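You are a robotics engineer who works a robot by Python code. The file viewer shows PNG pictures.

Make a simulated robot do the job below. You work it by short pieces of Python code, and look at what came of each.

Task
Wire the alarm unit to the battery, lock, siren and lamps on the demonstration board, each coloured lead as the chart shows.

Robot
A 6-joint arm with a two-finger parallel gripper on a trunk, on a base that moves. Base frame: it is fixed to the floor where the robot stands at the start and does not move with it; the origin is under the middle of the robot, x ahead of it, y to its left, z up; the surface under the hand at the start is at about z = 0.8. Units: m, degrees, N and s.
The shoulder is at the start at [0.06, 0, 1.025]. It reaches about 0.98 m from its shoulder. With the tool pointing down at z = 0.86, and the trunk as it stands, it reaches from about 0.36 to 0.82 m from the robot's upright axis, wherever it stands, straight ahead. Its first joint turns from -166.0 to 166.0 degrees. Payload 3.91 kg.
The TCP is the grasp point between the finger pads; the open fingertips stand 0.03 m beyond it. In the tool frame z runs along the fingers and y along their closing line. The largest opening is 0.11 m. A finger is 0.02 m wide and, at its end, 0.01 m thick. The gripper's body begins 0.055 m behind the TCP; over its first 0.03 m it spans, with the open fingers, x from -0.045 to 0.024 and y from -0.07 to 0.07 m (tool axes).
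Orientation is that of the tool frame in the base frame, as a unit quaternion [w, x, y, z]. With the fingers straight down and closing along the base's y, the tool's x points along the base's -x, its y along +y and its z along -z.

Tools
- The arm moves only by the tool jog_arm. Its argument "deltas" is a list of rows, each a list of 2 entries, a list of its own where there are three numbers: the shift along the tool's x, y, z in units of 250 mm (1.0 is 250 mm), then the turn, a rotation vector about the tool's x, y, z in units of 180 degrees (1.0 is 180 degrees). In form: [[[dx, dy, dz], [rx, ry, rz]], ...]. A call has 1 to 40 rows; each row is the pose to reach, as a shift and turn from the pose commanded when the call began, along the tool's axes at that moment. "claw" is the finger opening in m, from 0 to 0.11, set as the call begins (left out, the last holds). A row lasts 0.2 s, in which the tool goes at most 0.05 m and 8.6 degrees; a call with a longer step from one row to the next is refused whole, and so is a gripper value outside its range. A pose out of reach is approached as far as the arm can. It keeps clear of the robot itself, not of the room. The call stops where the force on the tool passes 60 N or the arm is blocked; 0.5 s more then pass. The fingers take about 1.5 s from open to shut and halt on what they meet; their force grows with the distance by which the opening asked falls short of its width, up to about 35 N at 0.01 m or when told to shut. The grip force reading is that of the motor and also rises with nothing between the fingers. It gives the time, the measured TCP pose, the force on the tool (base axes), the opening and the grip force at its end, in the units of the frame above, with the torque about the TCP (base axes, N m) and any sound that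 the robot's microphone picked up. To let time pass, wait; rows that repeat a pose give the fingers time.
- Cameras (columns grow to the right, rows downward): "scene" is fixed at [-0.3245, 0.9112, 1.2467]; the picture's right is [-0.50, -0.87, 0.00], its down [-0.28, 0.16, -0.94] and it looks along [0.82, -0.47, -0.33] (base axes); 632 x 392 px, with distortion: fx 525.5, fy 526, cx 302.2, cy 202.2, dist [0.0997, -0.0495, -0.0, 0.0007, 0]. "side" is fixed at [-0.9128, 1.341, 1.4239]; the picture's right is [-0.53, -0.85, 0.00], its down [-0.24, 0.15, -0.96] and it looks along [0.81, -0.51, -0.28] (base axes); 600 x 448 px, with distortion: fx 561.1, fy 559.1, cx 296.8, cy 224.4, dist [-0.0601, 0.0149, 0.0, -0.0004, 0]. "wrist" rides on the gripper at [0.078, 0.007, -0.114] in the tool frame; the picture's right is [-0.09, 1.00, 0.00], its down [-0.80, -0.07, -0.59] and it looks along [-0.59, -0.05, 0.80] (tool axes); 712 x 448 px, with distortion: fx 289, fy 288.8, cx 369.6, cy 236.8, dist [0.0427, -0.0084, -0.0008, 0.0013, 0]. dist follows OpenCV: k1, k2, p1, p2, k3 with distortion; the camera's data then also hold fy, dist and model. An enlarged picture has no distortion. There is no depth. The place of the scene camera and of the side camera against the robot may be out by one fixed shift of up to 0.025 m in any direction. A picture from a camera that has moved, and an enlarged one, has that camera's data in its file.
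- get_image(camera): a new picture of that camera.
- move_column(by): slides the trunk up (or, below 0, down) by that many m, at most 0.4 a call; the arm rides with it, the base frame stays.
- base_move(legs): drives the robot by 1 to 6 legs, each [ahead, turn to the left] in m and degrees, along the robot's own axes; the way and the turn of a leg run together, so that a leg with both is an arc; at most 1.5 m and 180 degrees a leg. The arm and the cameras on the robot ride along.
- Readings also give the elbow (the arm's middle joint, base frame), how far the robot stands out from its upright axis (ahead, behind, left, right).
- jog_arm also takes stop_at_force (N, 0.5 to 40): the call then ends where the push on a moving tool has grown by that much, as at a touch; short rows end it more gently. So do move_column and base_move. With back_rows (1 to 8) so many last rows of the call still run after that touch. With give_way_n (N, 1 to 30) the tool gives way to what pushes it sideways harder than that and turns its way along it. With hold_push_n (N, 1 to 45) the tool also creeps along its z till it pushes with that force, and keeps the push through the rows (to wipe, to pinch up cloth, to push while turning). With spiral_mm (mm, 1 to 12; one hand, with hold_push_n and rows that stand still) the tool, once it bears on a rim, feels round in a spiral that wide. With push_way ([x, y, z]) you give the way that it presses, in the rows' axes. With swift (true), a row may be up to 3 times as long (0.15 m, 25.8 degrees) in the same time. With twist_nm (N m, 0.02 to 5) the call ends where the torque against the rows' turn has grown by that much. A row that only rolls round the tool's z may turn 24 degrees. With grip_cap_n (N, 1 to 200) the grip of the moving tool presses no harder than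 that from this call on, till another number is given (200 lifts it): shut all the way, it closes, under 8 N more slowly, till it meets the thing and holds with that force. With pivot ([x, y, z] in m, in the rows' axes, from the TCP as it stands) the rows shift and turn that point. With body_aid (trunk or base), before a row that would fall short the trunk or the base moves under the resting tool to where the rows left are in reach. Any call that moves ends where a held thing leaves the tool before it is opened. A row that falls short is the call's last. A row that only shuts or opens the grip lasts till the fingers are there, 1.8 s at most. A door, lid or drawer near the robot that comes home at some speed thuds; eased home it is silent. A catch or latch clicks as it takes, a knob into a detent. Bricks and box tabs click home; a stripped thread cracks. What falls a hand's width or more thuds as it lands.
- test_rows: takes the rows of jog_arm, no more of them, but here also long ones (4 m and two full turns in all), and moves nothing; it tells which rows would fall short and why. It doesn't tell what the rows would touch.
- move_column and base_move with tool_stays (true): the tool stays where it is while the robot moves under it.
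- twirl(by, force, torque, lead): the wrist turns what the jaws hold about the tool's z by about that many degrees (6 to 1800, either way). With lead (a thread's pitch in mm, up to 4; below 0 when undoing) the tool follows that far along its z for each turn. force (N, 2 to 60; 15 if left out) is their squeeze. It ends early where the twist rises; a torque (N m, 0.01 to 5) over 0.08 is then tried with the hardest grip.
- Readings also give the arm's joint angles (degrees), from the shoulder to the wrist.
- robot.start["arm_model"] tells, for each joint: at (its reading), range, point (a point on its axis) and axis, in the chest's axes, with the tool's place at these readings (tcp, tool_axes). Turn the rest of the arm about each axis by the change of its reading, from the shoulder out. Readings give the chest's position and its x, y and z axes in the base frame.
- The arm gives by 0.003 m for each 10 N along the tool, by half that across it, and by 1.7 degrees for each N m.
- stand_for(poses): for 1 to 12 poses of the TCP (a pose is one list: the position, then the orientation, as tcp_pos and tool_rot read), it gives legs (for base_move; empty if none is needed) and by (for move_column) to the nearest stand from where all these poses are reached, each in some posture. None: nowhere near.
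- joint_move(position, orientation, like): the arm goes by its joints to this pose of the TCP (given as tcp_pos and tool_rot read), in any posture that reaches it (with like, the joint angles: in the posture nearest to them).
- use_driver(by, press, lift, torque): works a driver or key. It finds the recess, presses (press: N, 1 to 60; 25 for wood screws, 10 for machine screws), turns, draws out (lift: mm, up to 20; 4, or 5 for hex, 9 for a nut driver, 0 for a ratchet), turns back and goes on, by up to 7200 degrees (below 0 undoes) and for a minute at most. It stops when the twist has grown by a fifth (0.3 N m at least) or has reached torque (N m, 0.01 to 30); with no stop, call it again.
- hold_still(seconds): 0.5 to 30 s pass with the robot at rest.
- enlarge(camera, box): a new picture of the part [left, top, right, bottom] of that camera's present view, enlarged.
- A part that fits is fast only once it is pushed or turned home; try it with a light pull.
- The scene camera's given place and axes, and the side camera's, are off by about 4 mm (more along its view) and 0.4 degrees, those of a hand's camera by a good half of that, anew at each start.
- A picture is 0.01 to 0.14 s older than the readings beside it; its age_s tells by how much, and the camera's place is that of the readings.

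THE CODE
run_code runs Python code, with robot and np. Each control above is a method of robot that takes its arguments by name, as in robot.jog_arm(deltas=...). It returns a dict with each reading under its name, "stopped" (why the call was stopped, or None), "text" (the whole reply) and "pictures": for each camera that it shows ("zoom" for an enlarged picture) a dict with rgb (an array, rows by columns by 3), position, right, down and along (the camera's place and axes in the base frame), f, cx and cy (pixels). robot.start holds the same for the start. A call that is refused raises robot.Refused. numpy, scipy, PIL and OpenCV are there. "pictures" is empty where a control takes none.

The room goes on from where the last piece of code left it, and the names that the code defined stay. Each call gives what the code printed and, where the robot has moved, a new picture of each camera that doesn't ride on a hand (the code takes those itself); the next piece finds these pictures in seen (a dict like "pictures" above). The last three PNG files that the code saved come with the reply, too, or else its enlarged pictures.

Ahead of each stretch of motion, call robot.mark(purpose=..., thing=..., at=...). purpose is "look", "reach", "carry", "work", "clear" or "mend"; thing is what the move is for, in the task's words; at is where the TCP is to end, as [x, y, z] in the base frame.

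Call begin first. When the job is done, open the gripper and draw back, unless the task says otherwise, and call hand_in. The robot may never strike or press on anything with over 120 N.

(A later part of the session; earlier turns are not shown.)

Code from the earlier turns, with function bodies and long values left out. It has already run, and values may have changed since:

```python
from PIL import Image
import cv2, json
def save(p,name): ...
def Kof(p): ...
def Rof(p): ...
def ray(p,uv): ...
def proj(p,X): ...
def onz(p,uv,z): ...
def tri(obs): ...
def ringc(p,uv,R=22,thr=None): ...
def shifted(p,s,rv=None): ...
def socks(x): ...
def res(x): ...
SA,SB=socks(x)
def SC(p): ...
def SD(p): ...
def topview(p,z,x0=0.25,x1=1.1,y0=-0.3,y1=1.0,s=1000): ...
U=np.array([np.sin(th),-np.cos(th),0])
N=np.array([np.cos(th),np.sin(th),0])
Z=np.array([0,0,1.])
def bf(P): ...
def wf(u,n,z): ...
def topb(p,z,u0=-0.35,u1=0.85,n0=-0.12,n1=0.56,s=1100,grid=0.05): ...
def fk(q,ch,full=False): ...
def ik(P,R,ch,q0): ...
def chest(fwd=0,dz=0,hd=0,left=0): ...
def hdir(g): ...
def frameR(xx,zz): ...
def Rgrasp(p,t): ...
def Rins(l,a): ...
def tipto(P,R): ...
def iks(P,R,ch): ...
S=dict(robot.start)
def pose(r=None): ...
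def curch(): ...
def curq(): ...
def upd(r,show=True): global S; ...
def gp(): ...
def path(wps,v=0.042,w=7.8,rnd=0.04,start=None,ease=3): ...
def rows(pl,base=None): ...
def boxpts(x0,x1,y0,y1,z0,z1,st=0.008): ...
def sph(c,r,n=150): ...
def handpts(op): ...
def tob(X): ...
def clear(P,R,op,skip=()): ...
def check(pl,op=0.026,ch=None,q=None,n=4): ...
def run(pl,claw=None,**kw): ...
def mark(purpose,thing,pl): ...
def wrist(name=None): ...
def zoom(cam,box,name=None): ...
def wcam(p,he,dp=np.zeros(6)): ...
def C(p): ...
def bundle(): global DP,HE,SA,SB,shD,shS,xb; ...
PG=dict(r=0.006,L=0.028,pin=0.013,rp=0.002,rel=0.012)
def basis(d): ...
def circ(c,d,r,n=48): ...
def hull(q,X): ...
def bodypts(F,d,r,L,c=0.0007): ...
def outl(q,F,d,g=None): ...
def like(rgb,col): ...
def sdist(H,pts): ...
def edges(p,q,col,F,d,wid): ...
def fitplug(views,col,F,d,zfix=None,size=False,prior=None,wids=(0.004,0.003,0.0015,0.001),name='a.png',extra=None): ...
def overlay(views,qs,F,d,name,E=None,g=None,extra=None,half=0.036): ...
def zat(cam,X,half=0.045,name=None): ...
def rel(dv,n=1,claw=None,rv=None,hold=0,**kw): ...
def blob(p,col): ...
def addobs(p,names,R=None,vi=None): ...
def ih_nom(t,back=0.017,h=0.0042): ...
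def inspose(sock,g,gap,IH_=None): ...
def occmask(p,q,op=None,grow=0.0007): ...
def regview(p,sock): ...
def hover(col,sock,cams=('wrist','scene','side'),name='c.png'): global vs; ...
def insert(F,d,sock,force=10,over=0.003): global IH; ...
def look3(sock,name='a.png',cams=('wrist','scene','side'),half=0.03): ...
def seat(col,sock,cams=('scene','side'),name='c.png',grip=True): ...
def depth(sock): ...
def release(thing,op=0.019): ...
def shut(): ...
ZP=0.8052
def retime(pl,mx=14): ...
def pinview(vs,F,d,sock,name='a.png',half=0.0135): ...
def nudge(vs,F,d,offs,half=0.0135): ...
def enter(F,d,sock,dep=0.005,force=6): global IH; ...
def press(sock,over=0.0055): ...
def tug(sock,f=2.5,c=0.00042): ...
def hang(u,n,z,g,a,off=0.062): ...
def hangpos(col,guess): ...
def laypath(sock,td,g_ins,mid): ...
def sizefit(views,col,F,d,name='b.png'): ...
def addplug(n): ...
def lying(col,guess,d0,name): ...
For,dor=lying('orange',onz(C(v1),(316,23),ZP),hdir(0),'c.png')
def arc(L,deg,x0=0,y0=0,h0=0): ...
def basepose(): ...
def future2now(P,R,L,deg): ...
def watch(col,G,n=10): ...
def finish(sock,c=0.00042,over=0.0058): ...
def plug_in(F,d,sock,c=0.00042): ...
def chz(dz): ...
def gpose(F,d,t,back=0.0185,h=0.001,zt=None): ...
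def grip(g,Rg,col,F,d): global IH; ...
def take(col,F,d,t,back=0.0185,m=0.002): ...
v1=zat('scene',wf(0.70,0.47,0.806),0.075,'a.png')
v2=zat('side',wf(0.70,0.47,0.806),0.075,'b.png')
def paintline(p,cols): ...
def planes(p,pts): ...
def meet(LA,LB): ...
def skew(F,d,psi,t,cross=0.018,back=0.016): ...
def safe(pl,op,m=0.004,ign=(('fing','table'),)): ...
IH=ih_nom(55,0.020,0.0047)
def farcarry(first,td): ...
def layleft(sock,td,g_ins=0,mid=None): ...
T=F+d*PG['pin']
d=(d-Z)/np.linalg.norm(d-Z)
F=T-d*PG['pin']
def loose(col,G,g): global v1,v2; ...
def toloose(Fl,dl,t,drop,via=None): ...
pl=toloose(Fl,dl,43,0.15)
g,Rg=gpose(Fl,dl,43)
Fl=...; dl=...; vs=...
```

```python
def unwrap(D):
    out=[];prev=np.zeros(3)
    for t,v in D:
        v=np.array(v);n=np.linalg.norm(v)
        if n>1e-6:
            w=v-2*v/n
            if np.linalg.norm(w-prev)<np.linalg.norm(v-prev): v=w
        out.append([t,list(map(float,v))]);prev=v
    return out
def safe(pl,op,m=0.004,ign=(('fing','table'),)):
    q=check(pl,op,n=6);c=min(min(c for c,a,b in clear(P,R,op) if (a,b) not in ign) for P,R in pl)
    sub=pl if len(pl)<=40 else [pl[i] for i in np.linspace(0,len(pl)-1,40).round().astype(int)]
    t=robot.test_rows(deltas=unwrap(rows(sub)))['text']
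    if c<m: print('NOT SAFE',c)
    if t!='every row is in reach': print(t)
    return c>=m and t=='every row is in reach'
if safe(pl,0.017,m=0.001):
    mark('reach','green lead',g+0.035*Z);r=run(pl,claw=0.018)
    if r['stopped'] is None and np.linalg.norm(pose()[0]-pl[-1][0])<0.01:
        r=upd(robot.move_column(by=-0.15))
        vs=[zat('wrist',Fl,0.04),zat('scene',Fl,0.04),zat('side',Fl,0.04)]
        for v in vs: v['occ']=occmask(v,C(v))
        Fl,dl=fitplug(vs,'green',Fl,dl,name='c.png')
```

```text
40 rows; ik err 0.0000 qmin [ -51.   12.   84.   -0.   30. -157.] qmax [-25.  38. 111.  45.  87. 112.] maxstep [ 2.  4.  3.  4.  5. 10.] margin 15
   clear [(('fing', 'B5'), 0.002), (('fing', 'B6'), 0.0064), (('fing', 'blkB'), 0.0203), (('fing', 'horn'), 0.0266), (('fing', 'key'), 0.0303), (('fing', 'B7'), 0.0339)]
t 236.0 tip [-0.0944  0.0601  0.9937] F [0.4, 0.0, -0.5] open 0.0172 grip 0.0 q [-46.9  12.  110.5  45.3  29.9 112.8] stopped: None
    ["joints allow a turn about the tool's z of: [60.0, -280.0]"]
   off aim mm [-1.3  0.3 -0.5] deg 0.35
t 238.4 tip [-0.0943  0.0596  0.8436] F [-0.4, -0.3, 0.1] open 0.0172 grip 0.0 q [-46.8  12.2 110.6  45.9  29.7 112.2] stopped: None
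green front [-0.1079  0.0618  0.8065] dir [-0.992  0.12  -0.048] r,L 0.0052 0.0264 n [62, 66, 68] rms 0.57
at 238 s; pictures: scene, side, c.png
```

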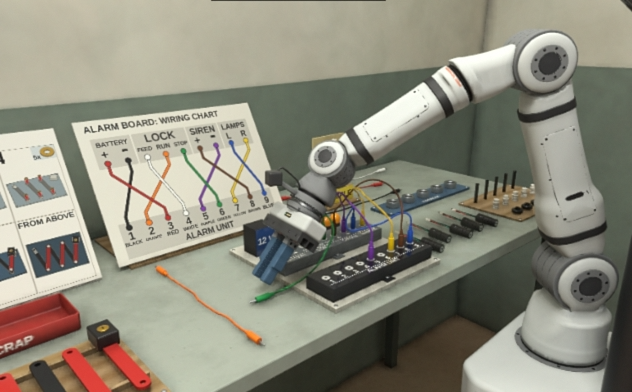

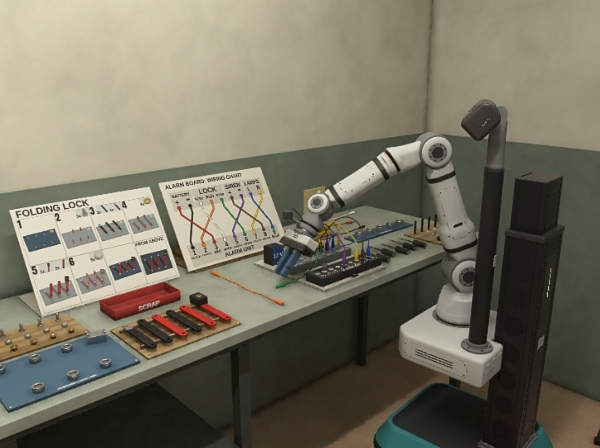

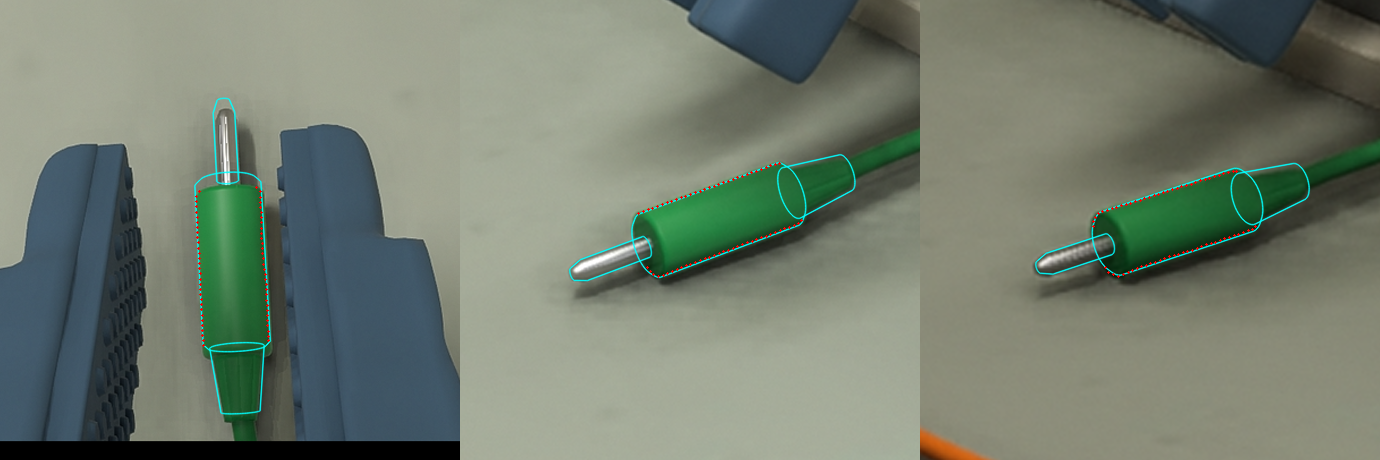

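```python
def wristfit(col,F,d,name='b.png'):
    v=zat('wrist',F,0.04);v['occ']=occmask(v,C(v));z0,p0=min(F[2],0.8056),d[2]
    return fitplug([v],col,F,d,name=name,prior=lambda f,dd:[(f[2]-z0)/0.00003,(dd[2]-p0)/0.003])
Fl,dl=wristfit('green',Fl,dl)
ok=take('green',Fl,dl,43,back=0.019)
def toA(sock,via,gam=180):
    g0,R0=gp();gh,Rh=inspose(sock,gam,0.008)
    pl=retime(path([(g0+0.04*Z+0.008*U,R0)]+via+[(gh+0.07*Z-0.035*N,Rh),(gh+0.015*Z-0.004*N,Rh),(gh,Rh)],v=0.028,rnd=0.035));return pl+[pl[-1]]*2
if ok:
    pl=toA(SA[5],[(wf(-0.03,0.09,0.95),Rgrasp(hdir(98),22)),(wf(0.06,0.11,1.025),Rins(hdir(135),0)),(wf(0.13,0.04,1.02),Rins(hdir(172),25))])
    print([round(float(np.linalg.norm(P+0.027*R[:,2]-SB[4]-0.036*Z)),3) for P,R in pl])
    okp=safe(pl,0.01)
```

```text
green front [-0.1063  0.0616  0.8056] dir [-0.991  0.123 -0.047] r,L 0.0052 0.0264 n [72] rms 0.46
5 rows; ik err 0.0000 qmin [-47.  12. 111.  46.  25. 105.] qmax [-47.  14. 114.  53.  30. 112.] maxstep [0. 1. 1. 3. 2. 3.] margin 33
   clear [(('fing', 'table'), 0.0009), (('body', 'blkA'), 0.0071), (('body', 'blkB'), 0.0176), (('fing', 'blkB'), 0.0277), (('fing', 'blkA'), 0.03), (('fing', 'board'), 0.0329)]
t 239.8 tip [-0.0921  0.062   0.8093] F [0.3, 0.0, -1.5] open 0.0172 grip 0.0 q [-47.   14.3 113.6  52.   25.7 105.2] stopped: None
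    ["joints allow a turn about the tool's z of: [60.0, -280.0]"]
   off aim mm [ 2.2 -0.2 -0.4] deg 0.21
   correct mm [-2.2  0.3 -0. ]
t 240.7 tip [-0.0941  0.0597  0.8096] F [0.1, 0.2, -0.1] open 0.0095 grip 34.9 q [-47.2  14.4 113.6  51.9  25.6 105.5] stopped: None
    ['mean force: [-0.26, -0.33, 0.29]', "joints allow a turn about the tool's z of: [60.0, -280.0]"]
   corner z 0.8009 in hand (array([0.0063, 0.    , 0.0375]), array([0.7342, 0.    , 0.6789]))
[0.227, 0.22, 0.207, 0.193, 0.182, 0.174, 0.168, 0.162, 0.158, 0.157, 0.158, 0.162, 0.162, 0.161, 0.162, 0.164, 0.168, 0.172, 0.17, 0.17, 0.173, 0.178, 0.166, 0.148, 0.14, 0.137, 0.137, 0.137]
28 rows; ik err 0.0000 qmin [-76. -19.  73. -57.  26.  70.] qmax [-40.  14. 138.  52.  93. 123.] maxstep [6. 4. 7. 8. 9. 8.] margin 9
   clear [(('fing', 'A7'), 0.0087), (('fing', 'A5'), 0.0088), (('fing', 'table'), 0.0099), (('body', 'blkA'), 0.0164), (('body', 'blkB'), 0.0232), (('fing', 'blkA'), 0.0233)]
at 241 s; pictures: scene, side, b.png, c.png
```

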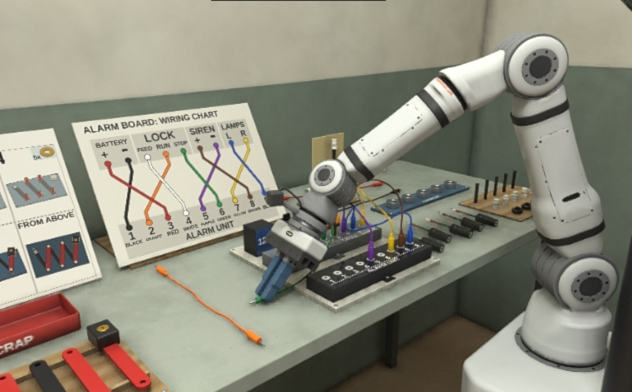

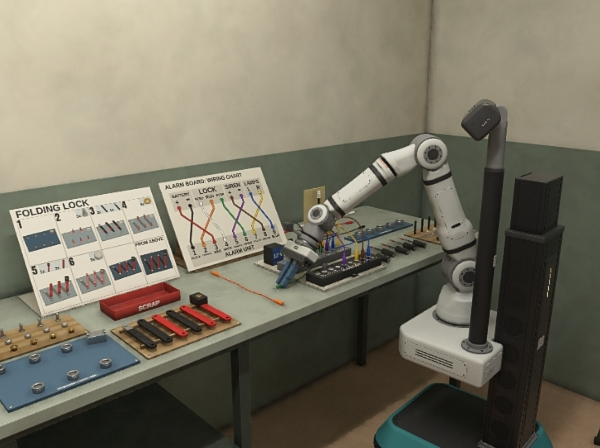

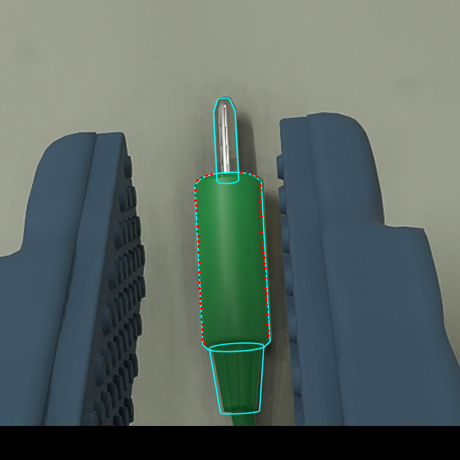

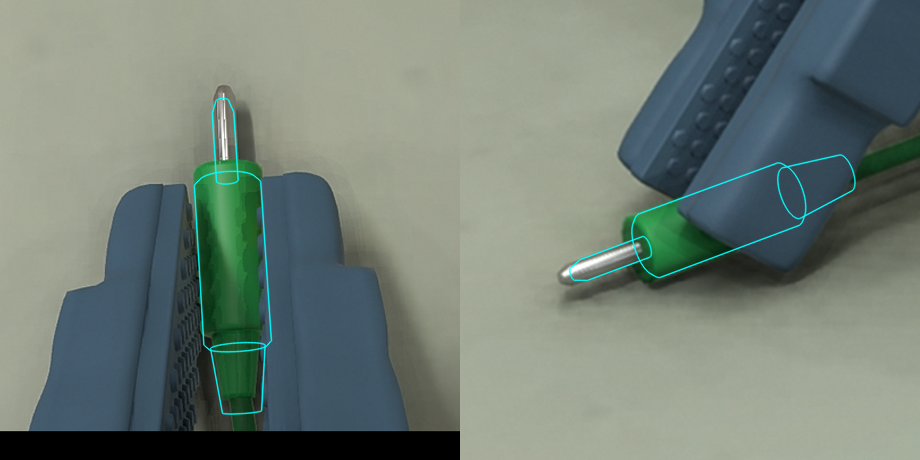

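```python
IH=(IH[0]+0.002*IH[1],IH[1])
pl=toA(SA[5],[(wf(-0.03,0.09,0.95),Rgrasp(hdir(98),22)),(wf(0.06,0.11,1.025),Rins(hdir(135),0)),(wf(0.13,0.04,1.02),Rins(hdir(172),25))])
if safe(pl,0.01):
    mark('carry','green lead',pl);r=run(pl)
    _=zoom('scene',[280,160,460,290],'b.png')
    F,d=hover('green',SA[5]);pinview(vs,F,d,SA[5])
```

```text
28 rows; ik err 0.0000 qmin [-76. -19.  73. -57.  26.  70.] qmax [-40.  14. 138.  52.  93. 123.] maxstep [6. 4. 7. 8. 9. 8.] margin 9
   clear [(('fing', 'A7'), 0.0087), (('fing', 'A5'), 0.0088), (('fing', 'table'), 0.0099), (('body', 'blkA'), 0.0164), (('body', 'blkB'), 0.0232), (('fing', 'blkA'), 0.0253)]
t 246.4 tip [ 0.1456 -0.0037  0.87  ] F [-0.8, 0.3, -0.4] open 0.0095 grip 35.5 q [-71.5 -13.7 137.9 -57.1  57.8 108.9] stopped: None
    ['mean force: [0.27, 0.17, -0.37]', "joints allow a turn about the tool's z of: [60.0, -280.0]"]
   off aim mm [-1.6 -0.5 -0.7] deg 0.27
wrist ring shift mm [-0.  -0.6] area 0.99; scene ring shift mm [-0.1  0.1] area 0.99; side ring shift mm [-0.1  0. ] area 0.99; 
green front [0.1455 0.0008 0.8566] dir [-0.004  0.009 -1.   ] r,L 0.0052 0.0264 n [7, 9, 8] rms 0.37
tip - socket (u,n,z) mm [ 0.04 -0.56  7.61] tilt 0.6 in hand [0.0068 0.0001 0.0394] [0.7288 0.0008 0.6848]
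px per mm 17.0
at 246 s; pictures: scene, side, b.png, c.png, a.png
```

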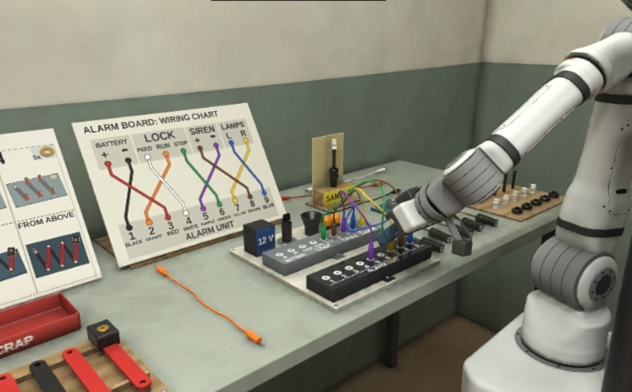

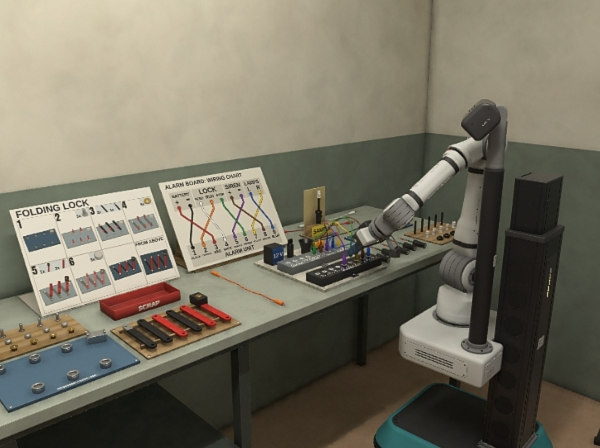

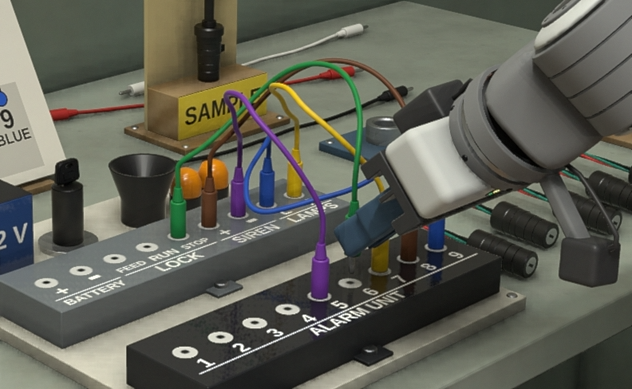

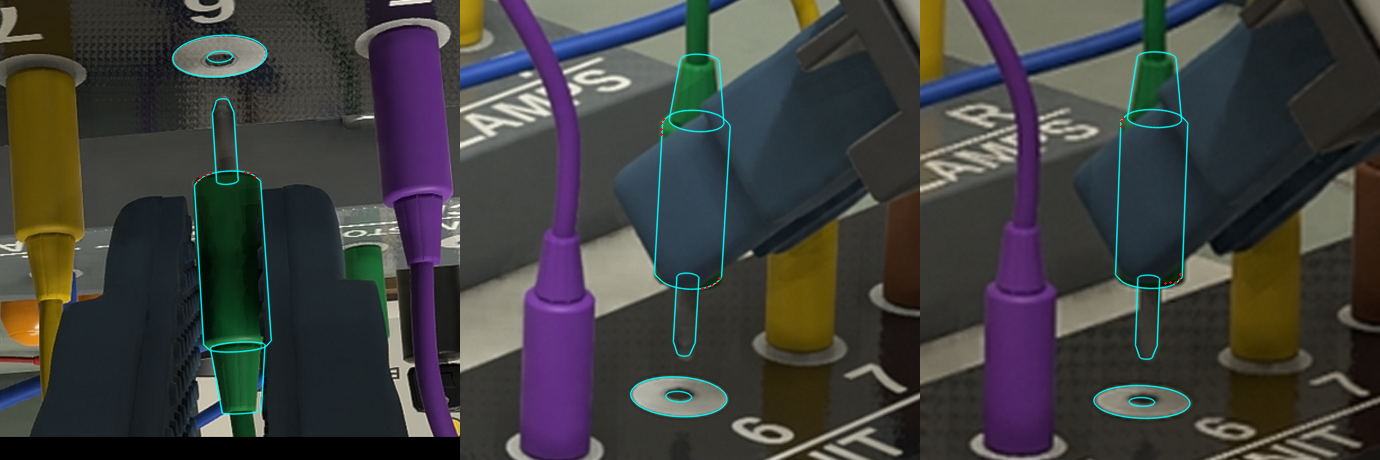

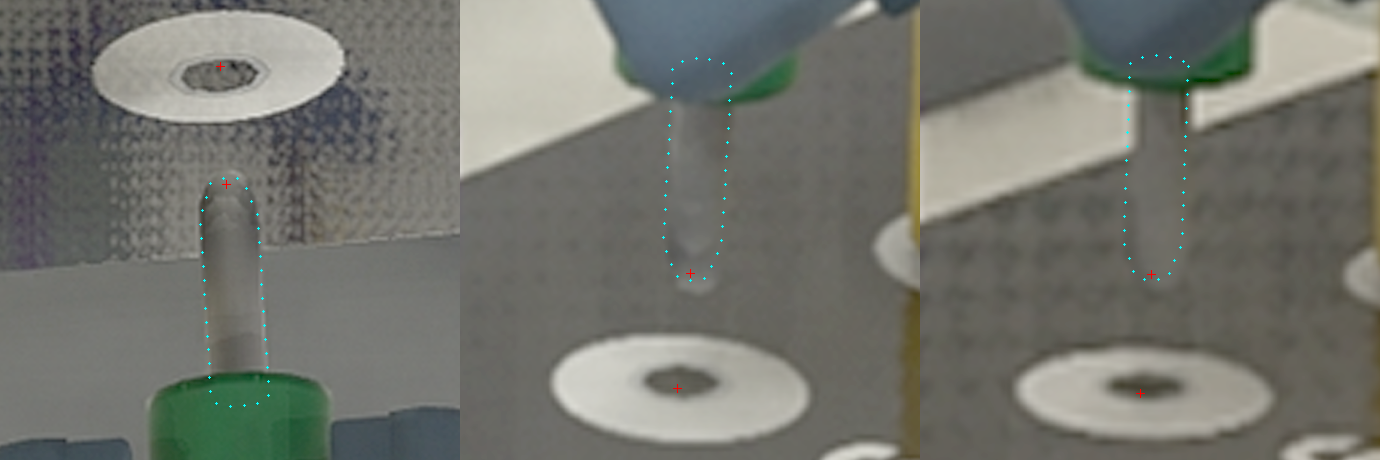

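```python
F=nudge(vs,F,d,[(-1,-4),(3,10),(4,8)])
ok=plug_in(F,d,SA[5],c=0.00041);look3(SA[5],'b.png')
if ok:
    addplug('A6');release('green lead',0.017);THING='orange lead'
    g0,R0=gp();pl=path([(g0-0.05*R0[:,2],R0)],v=0.025,ease=2)
    if safe(pl,0.017,m=0.001):
        mark('clear','green lead',pl);r=run(pl)
        g,Rg=gpose(For,dor,48)
        robot.mark(purpose='reach',thing='orange lead',at=[float(a) for a in tipto(g+0.03*Z,Rg)])
        r=upd(robot.move_column(by=0.15))
        pl=retime(path([(wf(0.0,0.0,1.03),Rins(hdir(-130),10)),(wf(-0.12,0.14,0.98),Rgrasp(hdir(-45),22)),(g+0.07*Z-0.02*N,Rgrasp(dor,44)),(g+0.03*Z,Rg)],rnd=0.05));pl+=[pl[-1]]*2
        if safe(pl,0.024):
            r=run(pl,claw=0.024)
            Fl,dl=wristfit('orange',For,dor,'c.png')
            _=zoom('scene',[280,160,460,290],'a.png')
```

```text
tip - socket [ 0.03 -0.84  7.25]
t 247.7 tip [ 0.1457 -0.0018  0.8596] F [-1.7, 1.3, 2.5] open 0.0095 grip 34.8 q [-71.2 -13.  139.  -58.3  56.3 110.8] stopped: None
    ["joints allow a turn about the tool's z of: [60.0, -280.0]"]
   front - socket mm [0.19 0.89 9.82]
t 249.1 tip [ 0.1462 -0.0036  0.849 ] F [-0.7, 1.6, 14.6] open 0.0095 grip 34.9 q [-71.7 -11.7 140.4 -60.6  55.6 114.1] stopped: None
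    ['mean force: [-1.05, 1.0, 14.31]', "joints allow a turn about the tool's z of: [50.0, -280.0]", 'heard: snap']
   front - socket mm [ 0.64 -0.73 -0.68]
t 250.0 tip [ 0.1452 -0.0034  0.85  ] F [-4.2, 3.9, -4.8] open 0.0095 grip 35.2 q [-71.  -12.1 140.  -59.1  55.  112.1] stopped: None
    ['mean force: [-4.23, 3.22, -4.81]', "joints allow a turn about the tool's z of: [60.0, -280.0]"]
   front - socket mm [-0.29 -0.75  0.25]
snap True moved under pull mm 0.94
at 250 s; pictures: scene, side, b.png
```

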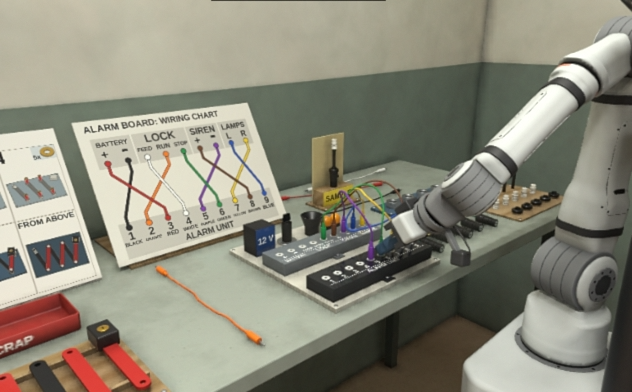

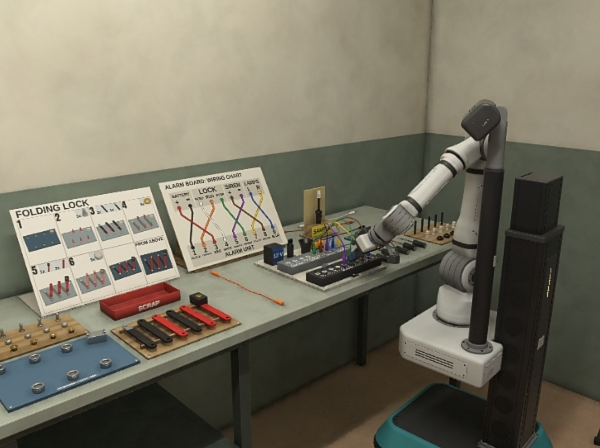

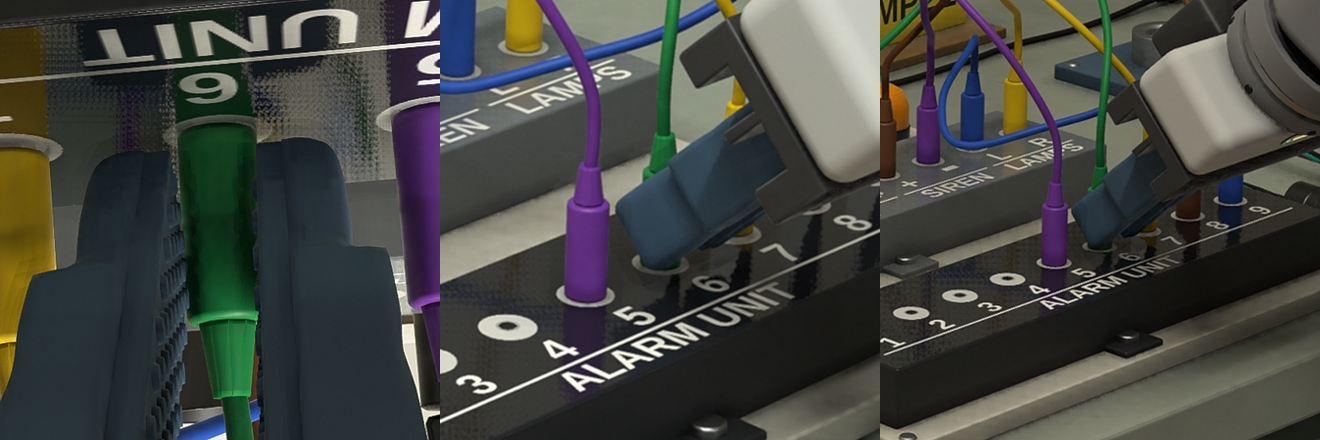

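```python
ims=[]
for i in (4,5,6,7):
    p=zat('wrist',SA[i],0.012);q=C(p);c=proj(q,SA[i])[0];sc=q['f']/((SA[i]-q['position'])@q['along']);k=170/(0.010*sc)
    M=np.array([[k,0,170-k*c[0]],[0,k,170-k*c[1]]]);im=cv2.warpAffine(p['rgb'],M,(340,340),flags=cv2.INTER_CUBIC);ims.append((255*(im/255.)**0.6).astype(np.uint8))
Image.fromarray(np.hstack(ims)).save('a.png')
```

```text
at 250 s; pictures: a.png
```

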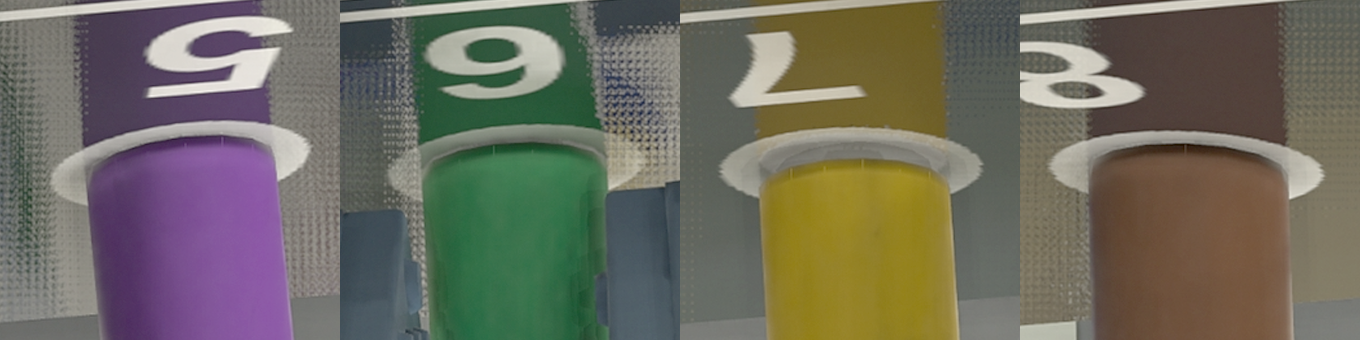

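```python
def seatview(names,name='a.png'):
    ims=[]
    for nme in names:
        X=(SA if nme[0]=='A' else SB)[int(nme[1])-1]
        p=zat('wrist',X,0.012);q=C(p);c=proj(q,X)[0];sc=q['f']/((X-q['position'])@q['along']);k=170/(0.010*sc)
        M=np.array([[k,0,170-k*c[0]],[0,k,170-k*c[1]]]);im=cv2.warpAffine(p['rgb'],M,(340,340),flags=cv2.INTER_CUBIC);ims.append((255*(im/255.)**0.6).astype(np.uint8))
    Image.fromarray(np.hstack(ims)).save(name)
robot.mark(purpose='work',thing='green lead',at=[float(a) for a in pose()[0]])
P,R=pose();D=[[list(map(float,R.T@(-z*Z)/0.25)),[0,0,0]] for z in(0.003,0.0062,0.0062,0.0062,0.004,0.0024,0.0024)]
upd(robot.jog_arm(deltas=D));depth(SA[5]);addplug('A6')
gA,RA=gp();release('green lead',0.018)
g0,R0=gp();tg=gA+(SA[6]-SA[5])+0.0008*Z
pl=path([(g0-0.022*N+0.012*Z,R0),(tg-0.022*N+0.012*Z,R0),(tg-0.008*N+0.003*Z,R0),(tg,R0)],v=0.008,rnd=0.005,ease=2);pl+=[pl[-1]]
if safe(pl,0.018,m=0.001):
    mark('mend','yellow lead',pl);r=run(pl)
    _=zat('wrist',SA[6]+0.012*Z,0.035,'b.png');seatview(['A5','A6','A7','A8'])
```

```text
t 251.5 tip [ 0.145  -0.0036  0.8499] F [-2.1, 1.9, -0.1] open 0.0095 grip 34.9 q [-71.3 -11.9 140.1 -59.6  55.4 112.9] stopped: None
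    ["joints allow a turn about the tool's z of: [60.0, -280.0]"]
   front - socket mm [-0.44 -0.86  0.15]
t 252.5 tip [ 0.1458 -0.0028  0.8497] F [-0.5, 0.1, 0.0] open 0.0176 grip 0.0 q [-71.1 -11.9 140.2 -59.7  55.2 112.8] stopped: None
    ['mean force: [-1.46, 0.98, 0.2]', "joints allow a turn about the tool's z of: [60.0, -280.0]"]
12 rows; ik err 0.0000 qmin [-76. -18. 140. -60.  55. 111.] qmax [-70. -12. 144. -56.  60. 113.] maxstep [2. 1. 1. 1. 2. 1.] margin 3
   clear [(('fing', 'A6'), 0.0033), (('fing', 'A7'), 0.0034), (('fing', 'A8'), 0.0051), (('fing', 'A5'), 0.0052), (('fing', 'blkA'), 0.0053), (('fing', 'A9'), 0.0297)]
t 255.1 tip [ 0.1744 -0.0026  0.8491] F [0.1, -0.9, -0.3] open 0.0176 grip 0.0 q [-69.6 -16.3 143.6 -59.6  54.8 110.9] stopped: None
    ["joints allow a turn about the tool's z of: [60.0, -280.0]"]
   off aim mm [ 1.  -0.1 -1.6] deg 0.00
at 255 s; pictures: scene, side, b.png, a.png
```

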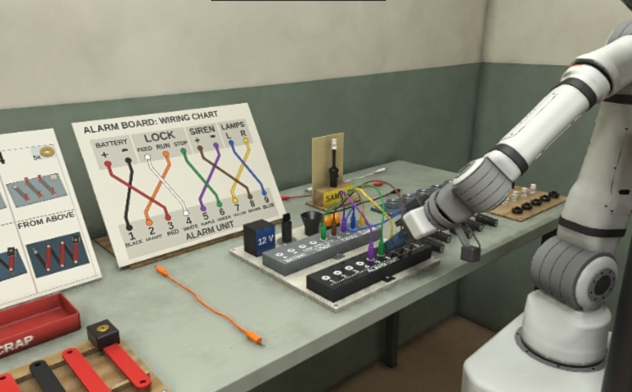

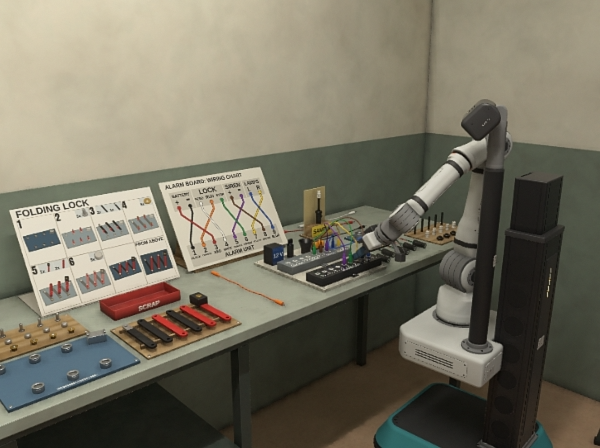

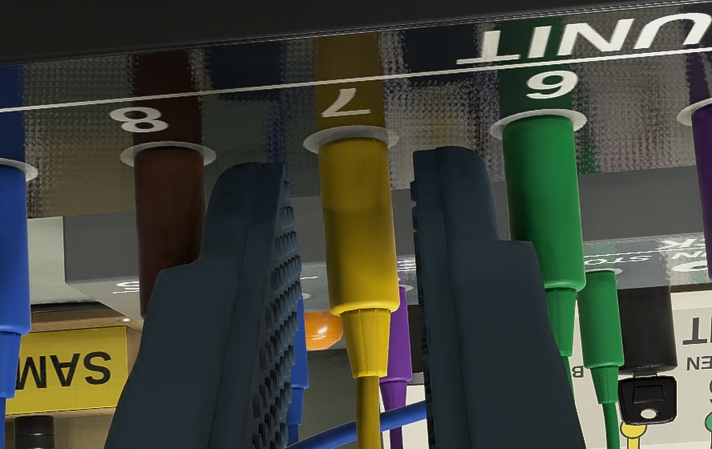

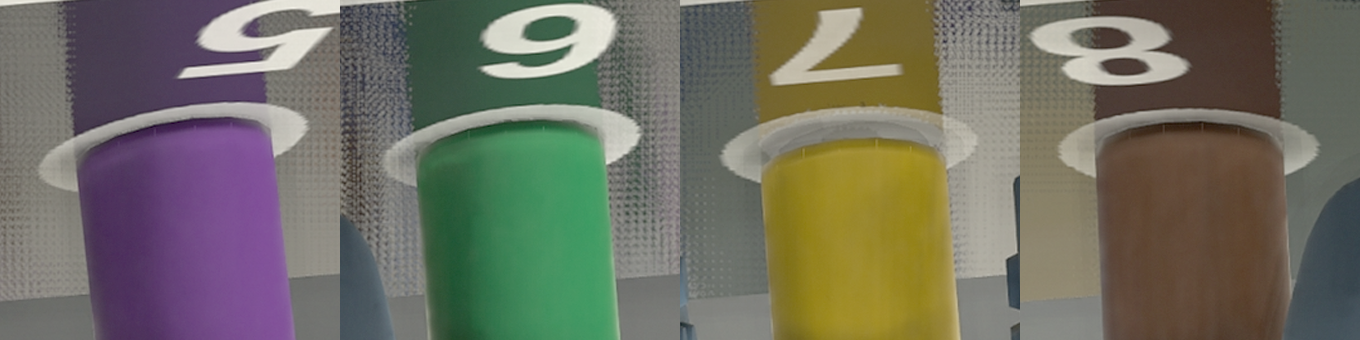

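```python
robot.mark(purpose='mend',thing='yellow lead',at=[float(a) for a in pose()[0]-0.001*Z])
shut();rel(-0.0065*Z,n=3,hold=2);seatview(['A7'],'b.png')
fz=S['mean force'][2];rel(0.00037*(fz+2.5)*Z,n=2,hold=2);seatview(['A6','A7','A8','A9'])
```

```text
t 255.8 tip [ 0.1744 -0.0027  0.849 ] F [0.4, -1.3, 0.9] open 0.0098 grip 34.4 q [-69.6 -16.3 143.6 -59.6  54.8 111. ] stopped: None
    ['mean force: [0.16, 0.17, 0.11]', "joints allow a turn about the tool's z of: [60.0, -280.0]"]
t 256.9 tip [ 0.1746 -0.0032  0.8487] F [0.9, -2.0, 16.0] open 0.0098 grip 35.2 q [-70.2 -15.9 144.1 -60.9  55.  112.8] stopped: None
    ['mean force: [1.55, -1.69, 16.31]', "joints allow a turn about the tool's z of: [60.0, -280.0]"]
t 257.8 tip [ 0.1749 -0.0022  0.8495] F [-1.9, -1.3, -0.3] open 0.0098 grip 35.0 q [-69.4 -16.2 143.4 -59.1  54.7 110.5] stopped: None
    ['mean force: [-1.93, -1.66, -0.05]', "joints allow a turn about the tool's z of: [60.0, -280.0]"]
at 258 s; pictures: scene, side, b.png, a.png
```

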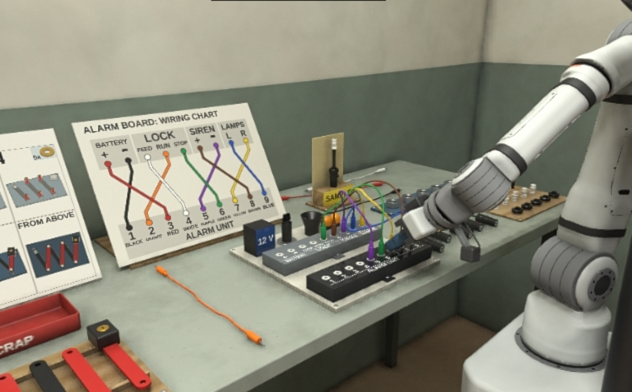

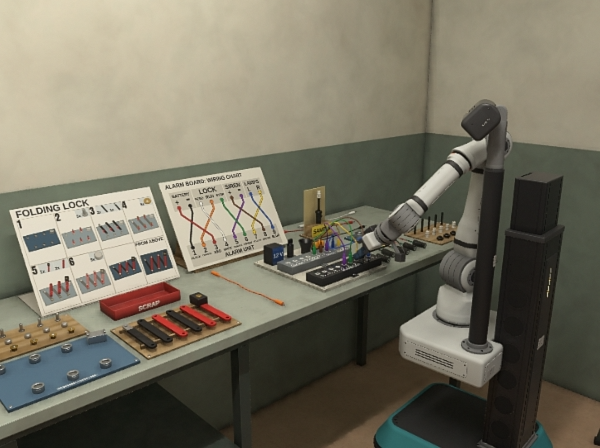

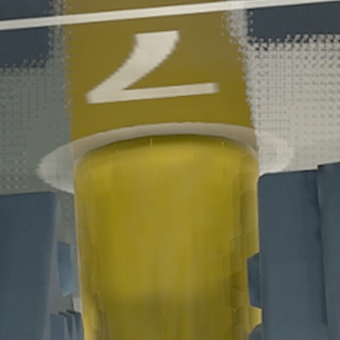

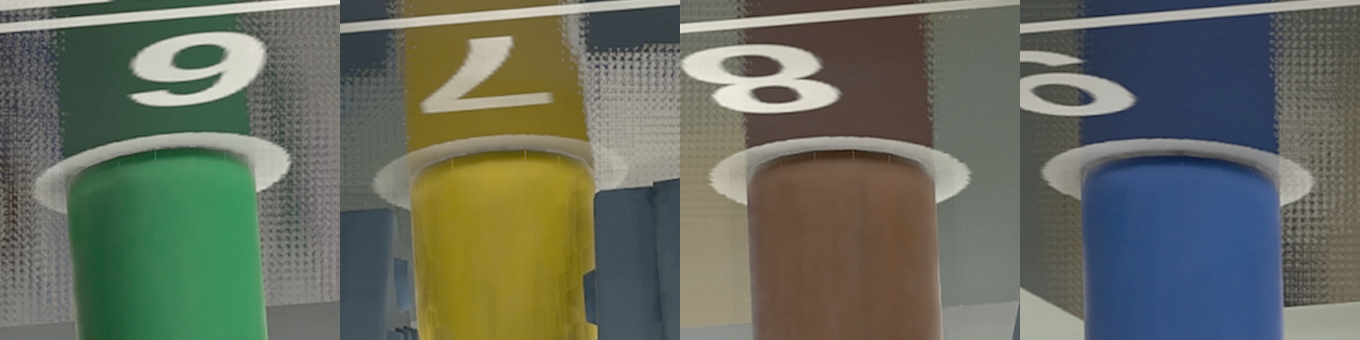

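```python
release('yellow lead',0.017);THING='orange lead'
g0,R0=gp();pl=path([(g0-0.05*R0[:,2],R0)],v=0.025,ease=2)
if safe(pl,0.017,m=0.001):
    mark('clear','yellow lead',pl);r=run(pl)
    g,Rg=gpose(For,dor,48)
    robot.mark(purpose='reach',thing='orange lead',at=[float(a) for a in tipto(g+0.03*Z,Rg)])
    r=upd(robot.move_column(by=0.15))
    pl=retime(path([(wf(0.0,-0.01,1.03),Rins(hdir(-135),12)),(wf(-0.12,0.14,0.98),Rgrasp(hdir(-45),22)),(g+0.07*Z-0.02*N,Rgrasp(dor,44)),(g+0.03*Z,Rg)],rnd=0.05));pl+=[pl[-1]]*2
    if safe(pl,0.024):
        r=run(pl,claw=0.024)
        Fl,dl=wristfit('orange',For,dor,'c.png')
        _=zoom('scene',[280,160,460,290],'a.png')
```

```text
t 258.6 tip [ 0.1737 -0.0021  0.851 ] F [0.1, 1.2, -0.3] open 0.0164 grip 0.1 q [-69.8 -16.2 143.5 -59.8  55.1 111.2] stopped: None
    ['mean force: [-0.37, -0.68, -2.29]', "joints allow a turn about the tool's z of: [60.0, -280.0]"]
4 rows; ik err 0.0000 qmin [-79. -20. 141. -60.  55. 109.] qmax [-70. -16. 144. -54.  65. 111.] maxstep [3. 2. 1. 2. 3. 1.] margin 4
   clear [(('fing', 'A7'), 0.0025), (('fing', 'A6'), 0.0045), (('fing', 'A8'), 0.006), (('fing', 'blkA'), 0.0112), (('fing', 'A5'), 0.0315), (('fing', 'A9'), 0.0331)]
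t 259.9 tip [ 0.1733 -0.0393  0.8849] F [-0.6, 0.4, -1.0] open 0.0164 grip 0.1 q [-78.6 -20.5 140.7 -53.8  65.2 109. ] stopped: None
    ["joints allow a turn about the tool's z of: [60.0, -280.0]"]
   off aim mm [-0.3  0.1  0.2] deg 0.18
t 262.2 tip [ 0.1751 -0.0395  1.0339] F [-0.4, 0.1, 0.3] open 0.0164 grip 0.0 q [-78.5 -20.7 140.4 -53.6  65.4 108.6] stopped: None
31 rows; ik err 0.0000 qmin [-78. -21.  58. -61.  47. -88.] qmax [-55.  53. 140.  -4.  86. 109.] maxstep [ 4.  5.  6.  8.  6. 13.] margin 7
   clear [(('fing', 'table'), 0.0305), (('fing', 'chart'), 0.0556), (('body', 'table'), 0.0613), (('fing', 'chart2'), 0.0807), (('flange', 'table'), 0.0923), (('body', 'batt'), 0.0924)]
t 268.7 tip [-0.1759  0.2766  0.839 ] F [0.1, -0.3, -0.1] open 0.0234 grip 0.1 q [-55.3  53.3  69.3 -60.8  46.4 -81.5] stopped: None
    ['mean force: [0.1, -0.32, -0.11]', "joints allow a turn about the tool's z of: [250.0, -90.0]"]
   off aim mm [-1.7  0.3 -0.9] deg 0.28
orange front [-0.1734  0.2925  0.8052] dir [-0.019  1.     0.001] r,L 0.0052 0.0264 n [71] rms 0.85
at 269 s; pictures: scene, side, c.png, a.png
```

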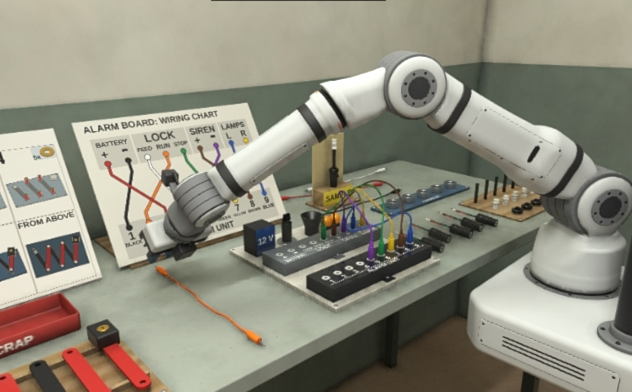

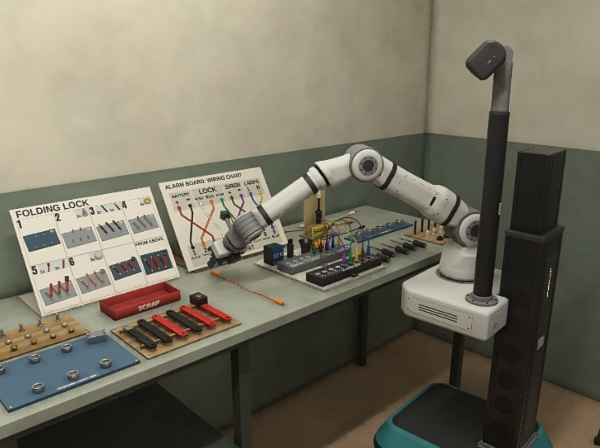

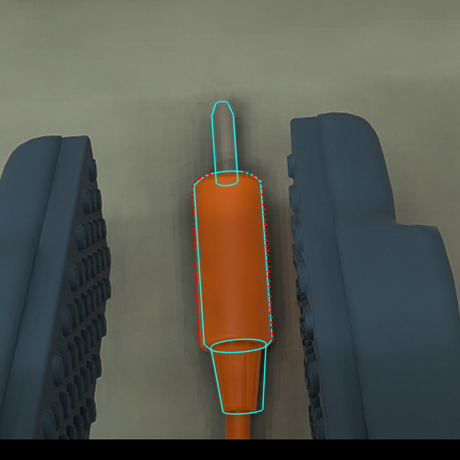

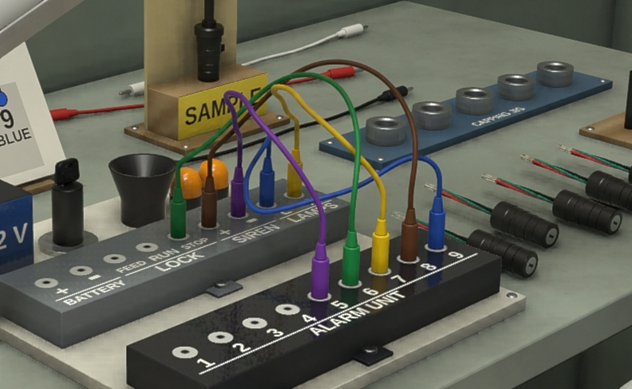

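```python
ok=take('orange',Fl,dl,48,back=0.018)
if ok:
    g0,R0=gp();gh,Rh=inspose(SB[3],0,0.008)
    pl=retime(path([(g0+0.04*Z-0.012*N,R0),(wf(-0.13,0.19,0.93),Rgrasp(hdir(0),20)),(wf(-0.04,0.15,0.95),Rins(hdir(0),14)),(gh+0.04*Z-0.035*U+0.012*N,Rins(hdir(0),34)),(gh+0.014*Z,Rh),(gh,Rh)],v=0.025,ease=3,rnd=0.025));pl+=[pl[-1]]*2
    okp=safe(pl,0.01)
```

```text
5 rows; ik err 0.0000 qmin [-55.  53.  69. -64.  45. -82.] qmax [-55.  55.  70. -61.  46. -78.] maxstep [0. 1. 0. 1. 1. 1.] margin 63
   clear [(('fing', 'table'), 0.0009), (('body', 'table'), 0.0317), (('fing', 'chart'), 0.0395), (('flange', 'table'), 0.0627), (('fing', 'chart2'), 0.0816), (('body', 'board'), 0.0869)]
t 269.8 tip [-0.1734  0.2785  0.8116] F [-0.3, 0.6, -0.3] open 0.0234 grip 0.0 q [-55.   55.4  70.  -63.2  44.8 -78.3] stopped: None
    ["joints allow a turn about the tool's z of: [250.0, -90.0]"]
   off aim mm [-0.5  0.2  1.3] deg 0.39
   correct mm [ 0.6 -0.2 -1.7]
t 270.7 tip [-0.1723  0.2789  0.811 ] F [-0.2, -0.5, 1.3] open 0.0096 grip 35.5 q [-54.9  55.4  70.2 -63.3  44.7 -78.1] stopped: None
    ['mean force: [0.12, -0.25, 0.22]', "joints allow a turn about the tool's z of: [250.0, -90.0]"]
   corner z 0.8016 in hand (array([0.0043, 0.    , 0.0404]), array([0.6702, 0.    , 0.7422]))
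21 rows; ik err 0.0000 qmin [ -56.   36.   70.  -63.   45. -155.] qmax [-27.  55.  83.  20.  93. -78.] maxstep [ 3.  3.  2. 10.  6.  8.] margin 17
   clear [(('fing', 'B5'), 0.0088), (('fing', 'table'), 0.0095), (('fing', 'blkB'), 0.0249), (('fing', 'key'), 0.0324), (('body', 'key'), 0.0333), (('fing', 'horn'), 0.0351)]
at 271 s; pictures: scene, side, c.png
```

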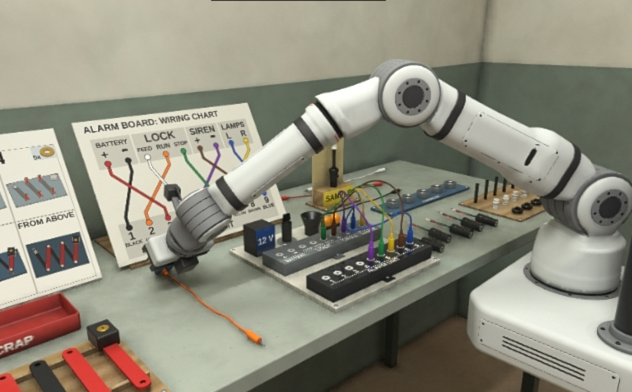

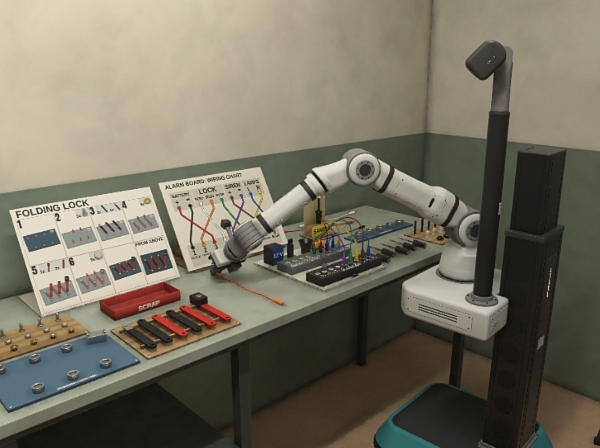

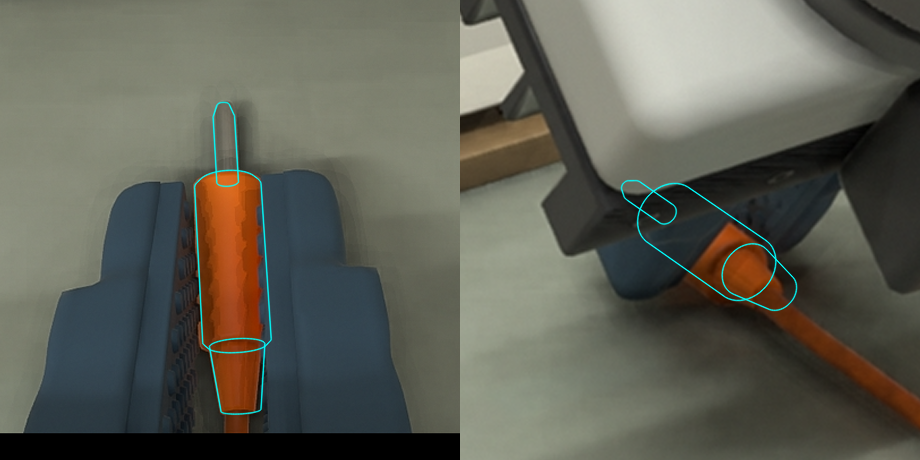

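```python
if okp:
    mark('carry','orange lead',pl);r=run(pl)
    _=zoom('scene',[220,200,420,340],'b.png')
    F,d=hover('orange',SB[3]);pinview(vs,F,d,SB[3])
```

```text
t 275.1 tip [0.0857 0.1394 0.8702] F [-1.3, 0.2, -0.7] open 0.0096 grip 35.2 q [ -27.    42.7   82.1   19.8   92.8 -155. ] stopped: None
    ['mean force: [-0.2, 0.18, -0.1]', "joints allow a turn about the tool's z of: [320.0, -10.0]"]
   off aim mm [1.7 2.  0.3] deg 0.39
wrist ring not registered 1.69; scene ring not registered None; side ring not registered 0.51; 
orange front [0.0858 0.1353 0.8576] dir [ 0.002  0.049 -0.999] r,L 0.0052 0.0264 n [4, 18, 21] rms 0.81
tip - socket (u,n,z) mm [-1.29  4.37  8.61] tilt 2.8 in hand [0.0053 0.0001 0.0391] [ 0.7055 -0.003   0.7087]
px per mm 17.0
at 275 s; pictures: scene, side, b.png, c.png, a.png
```

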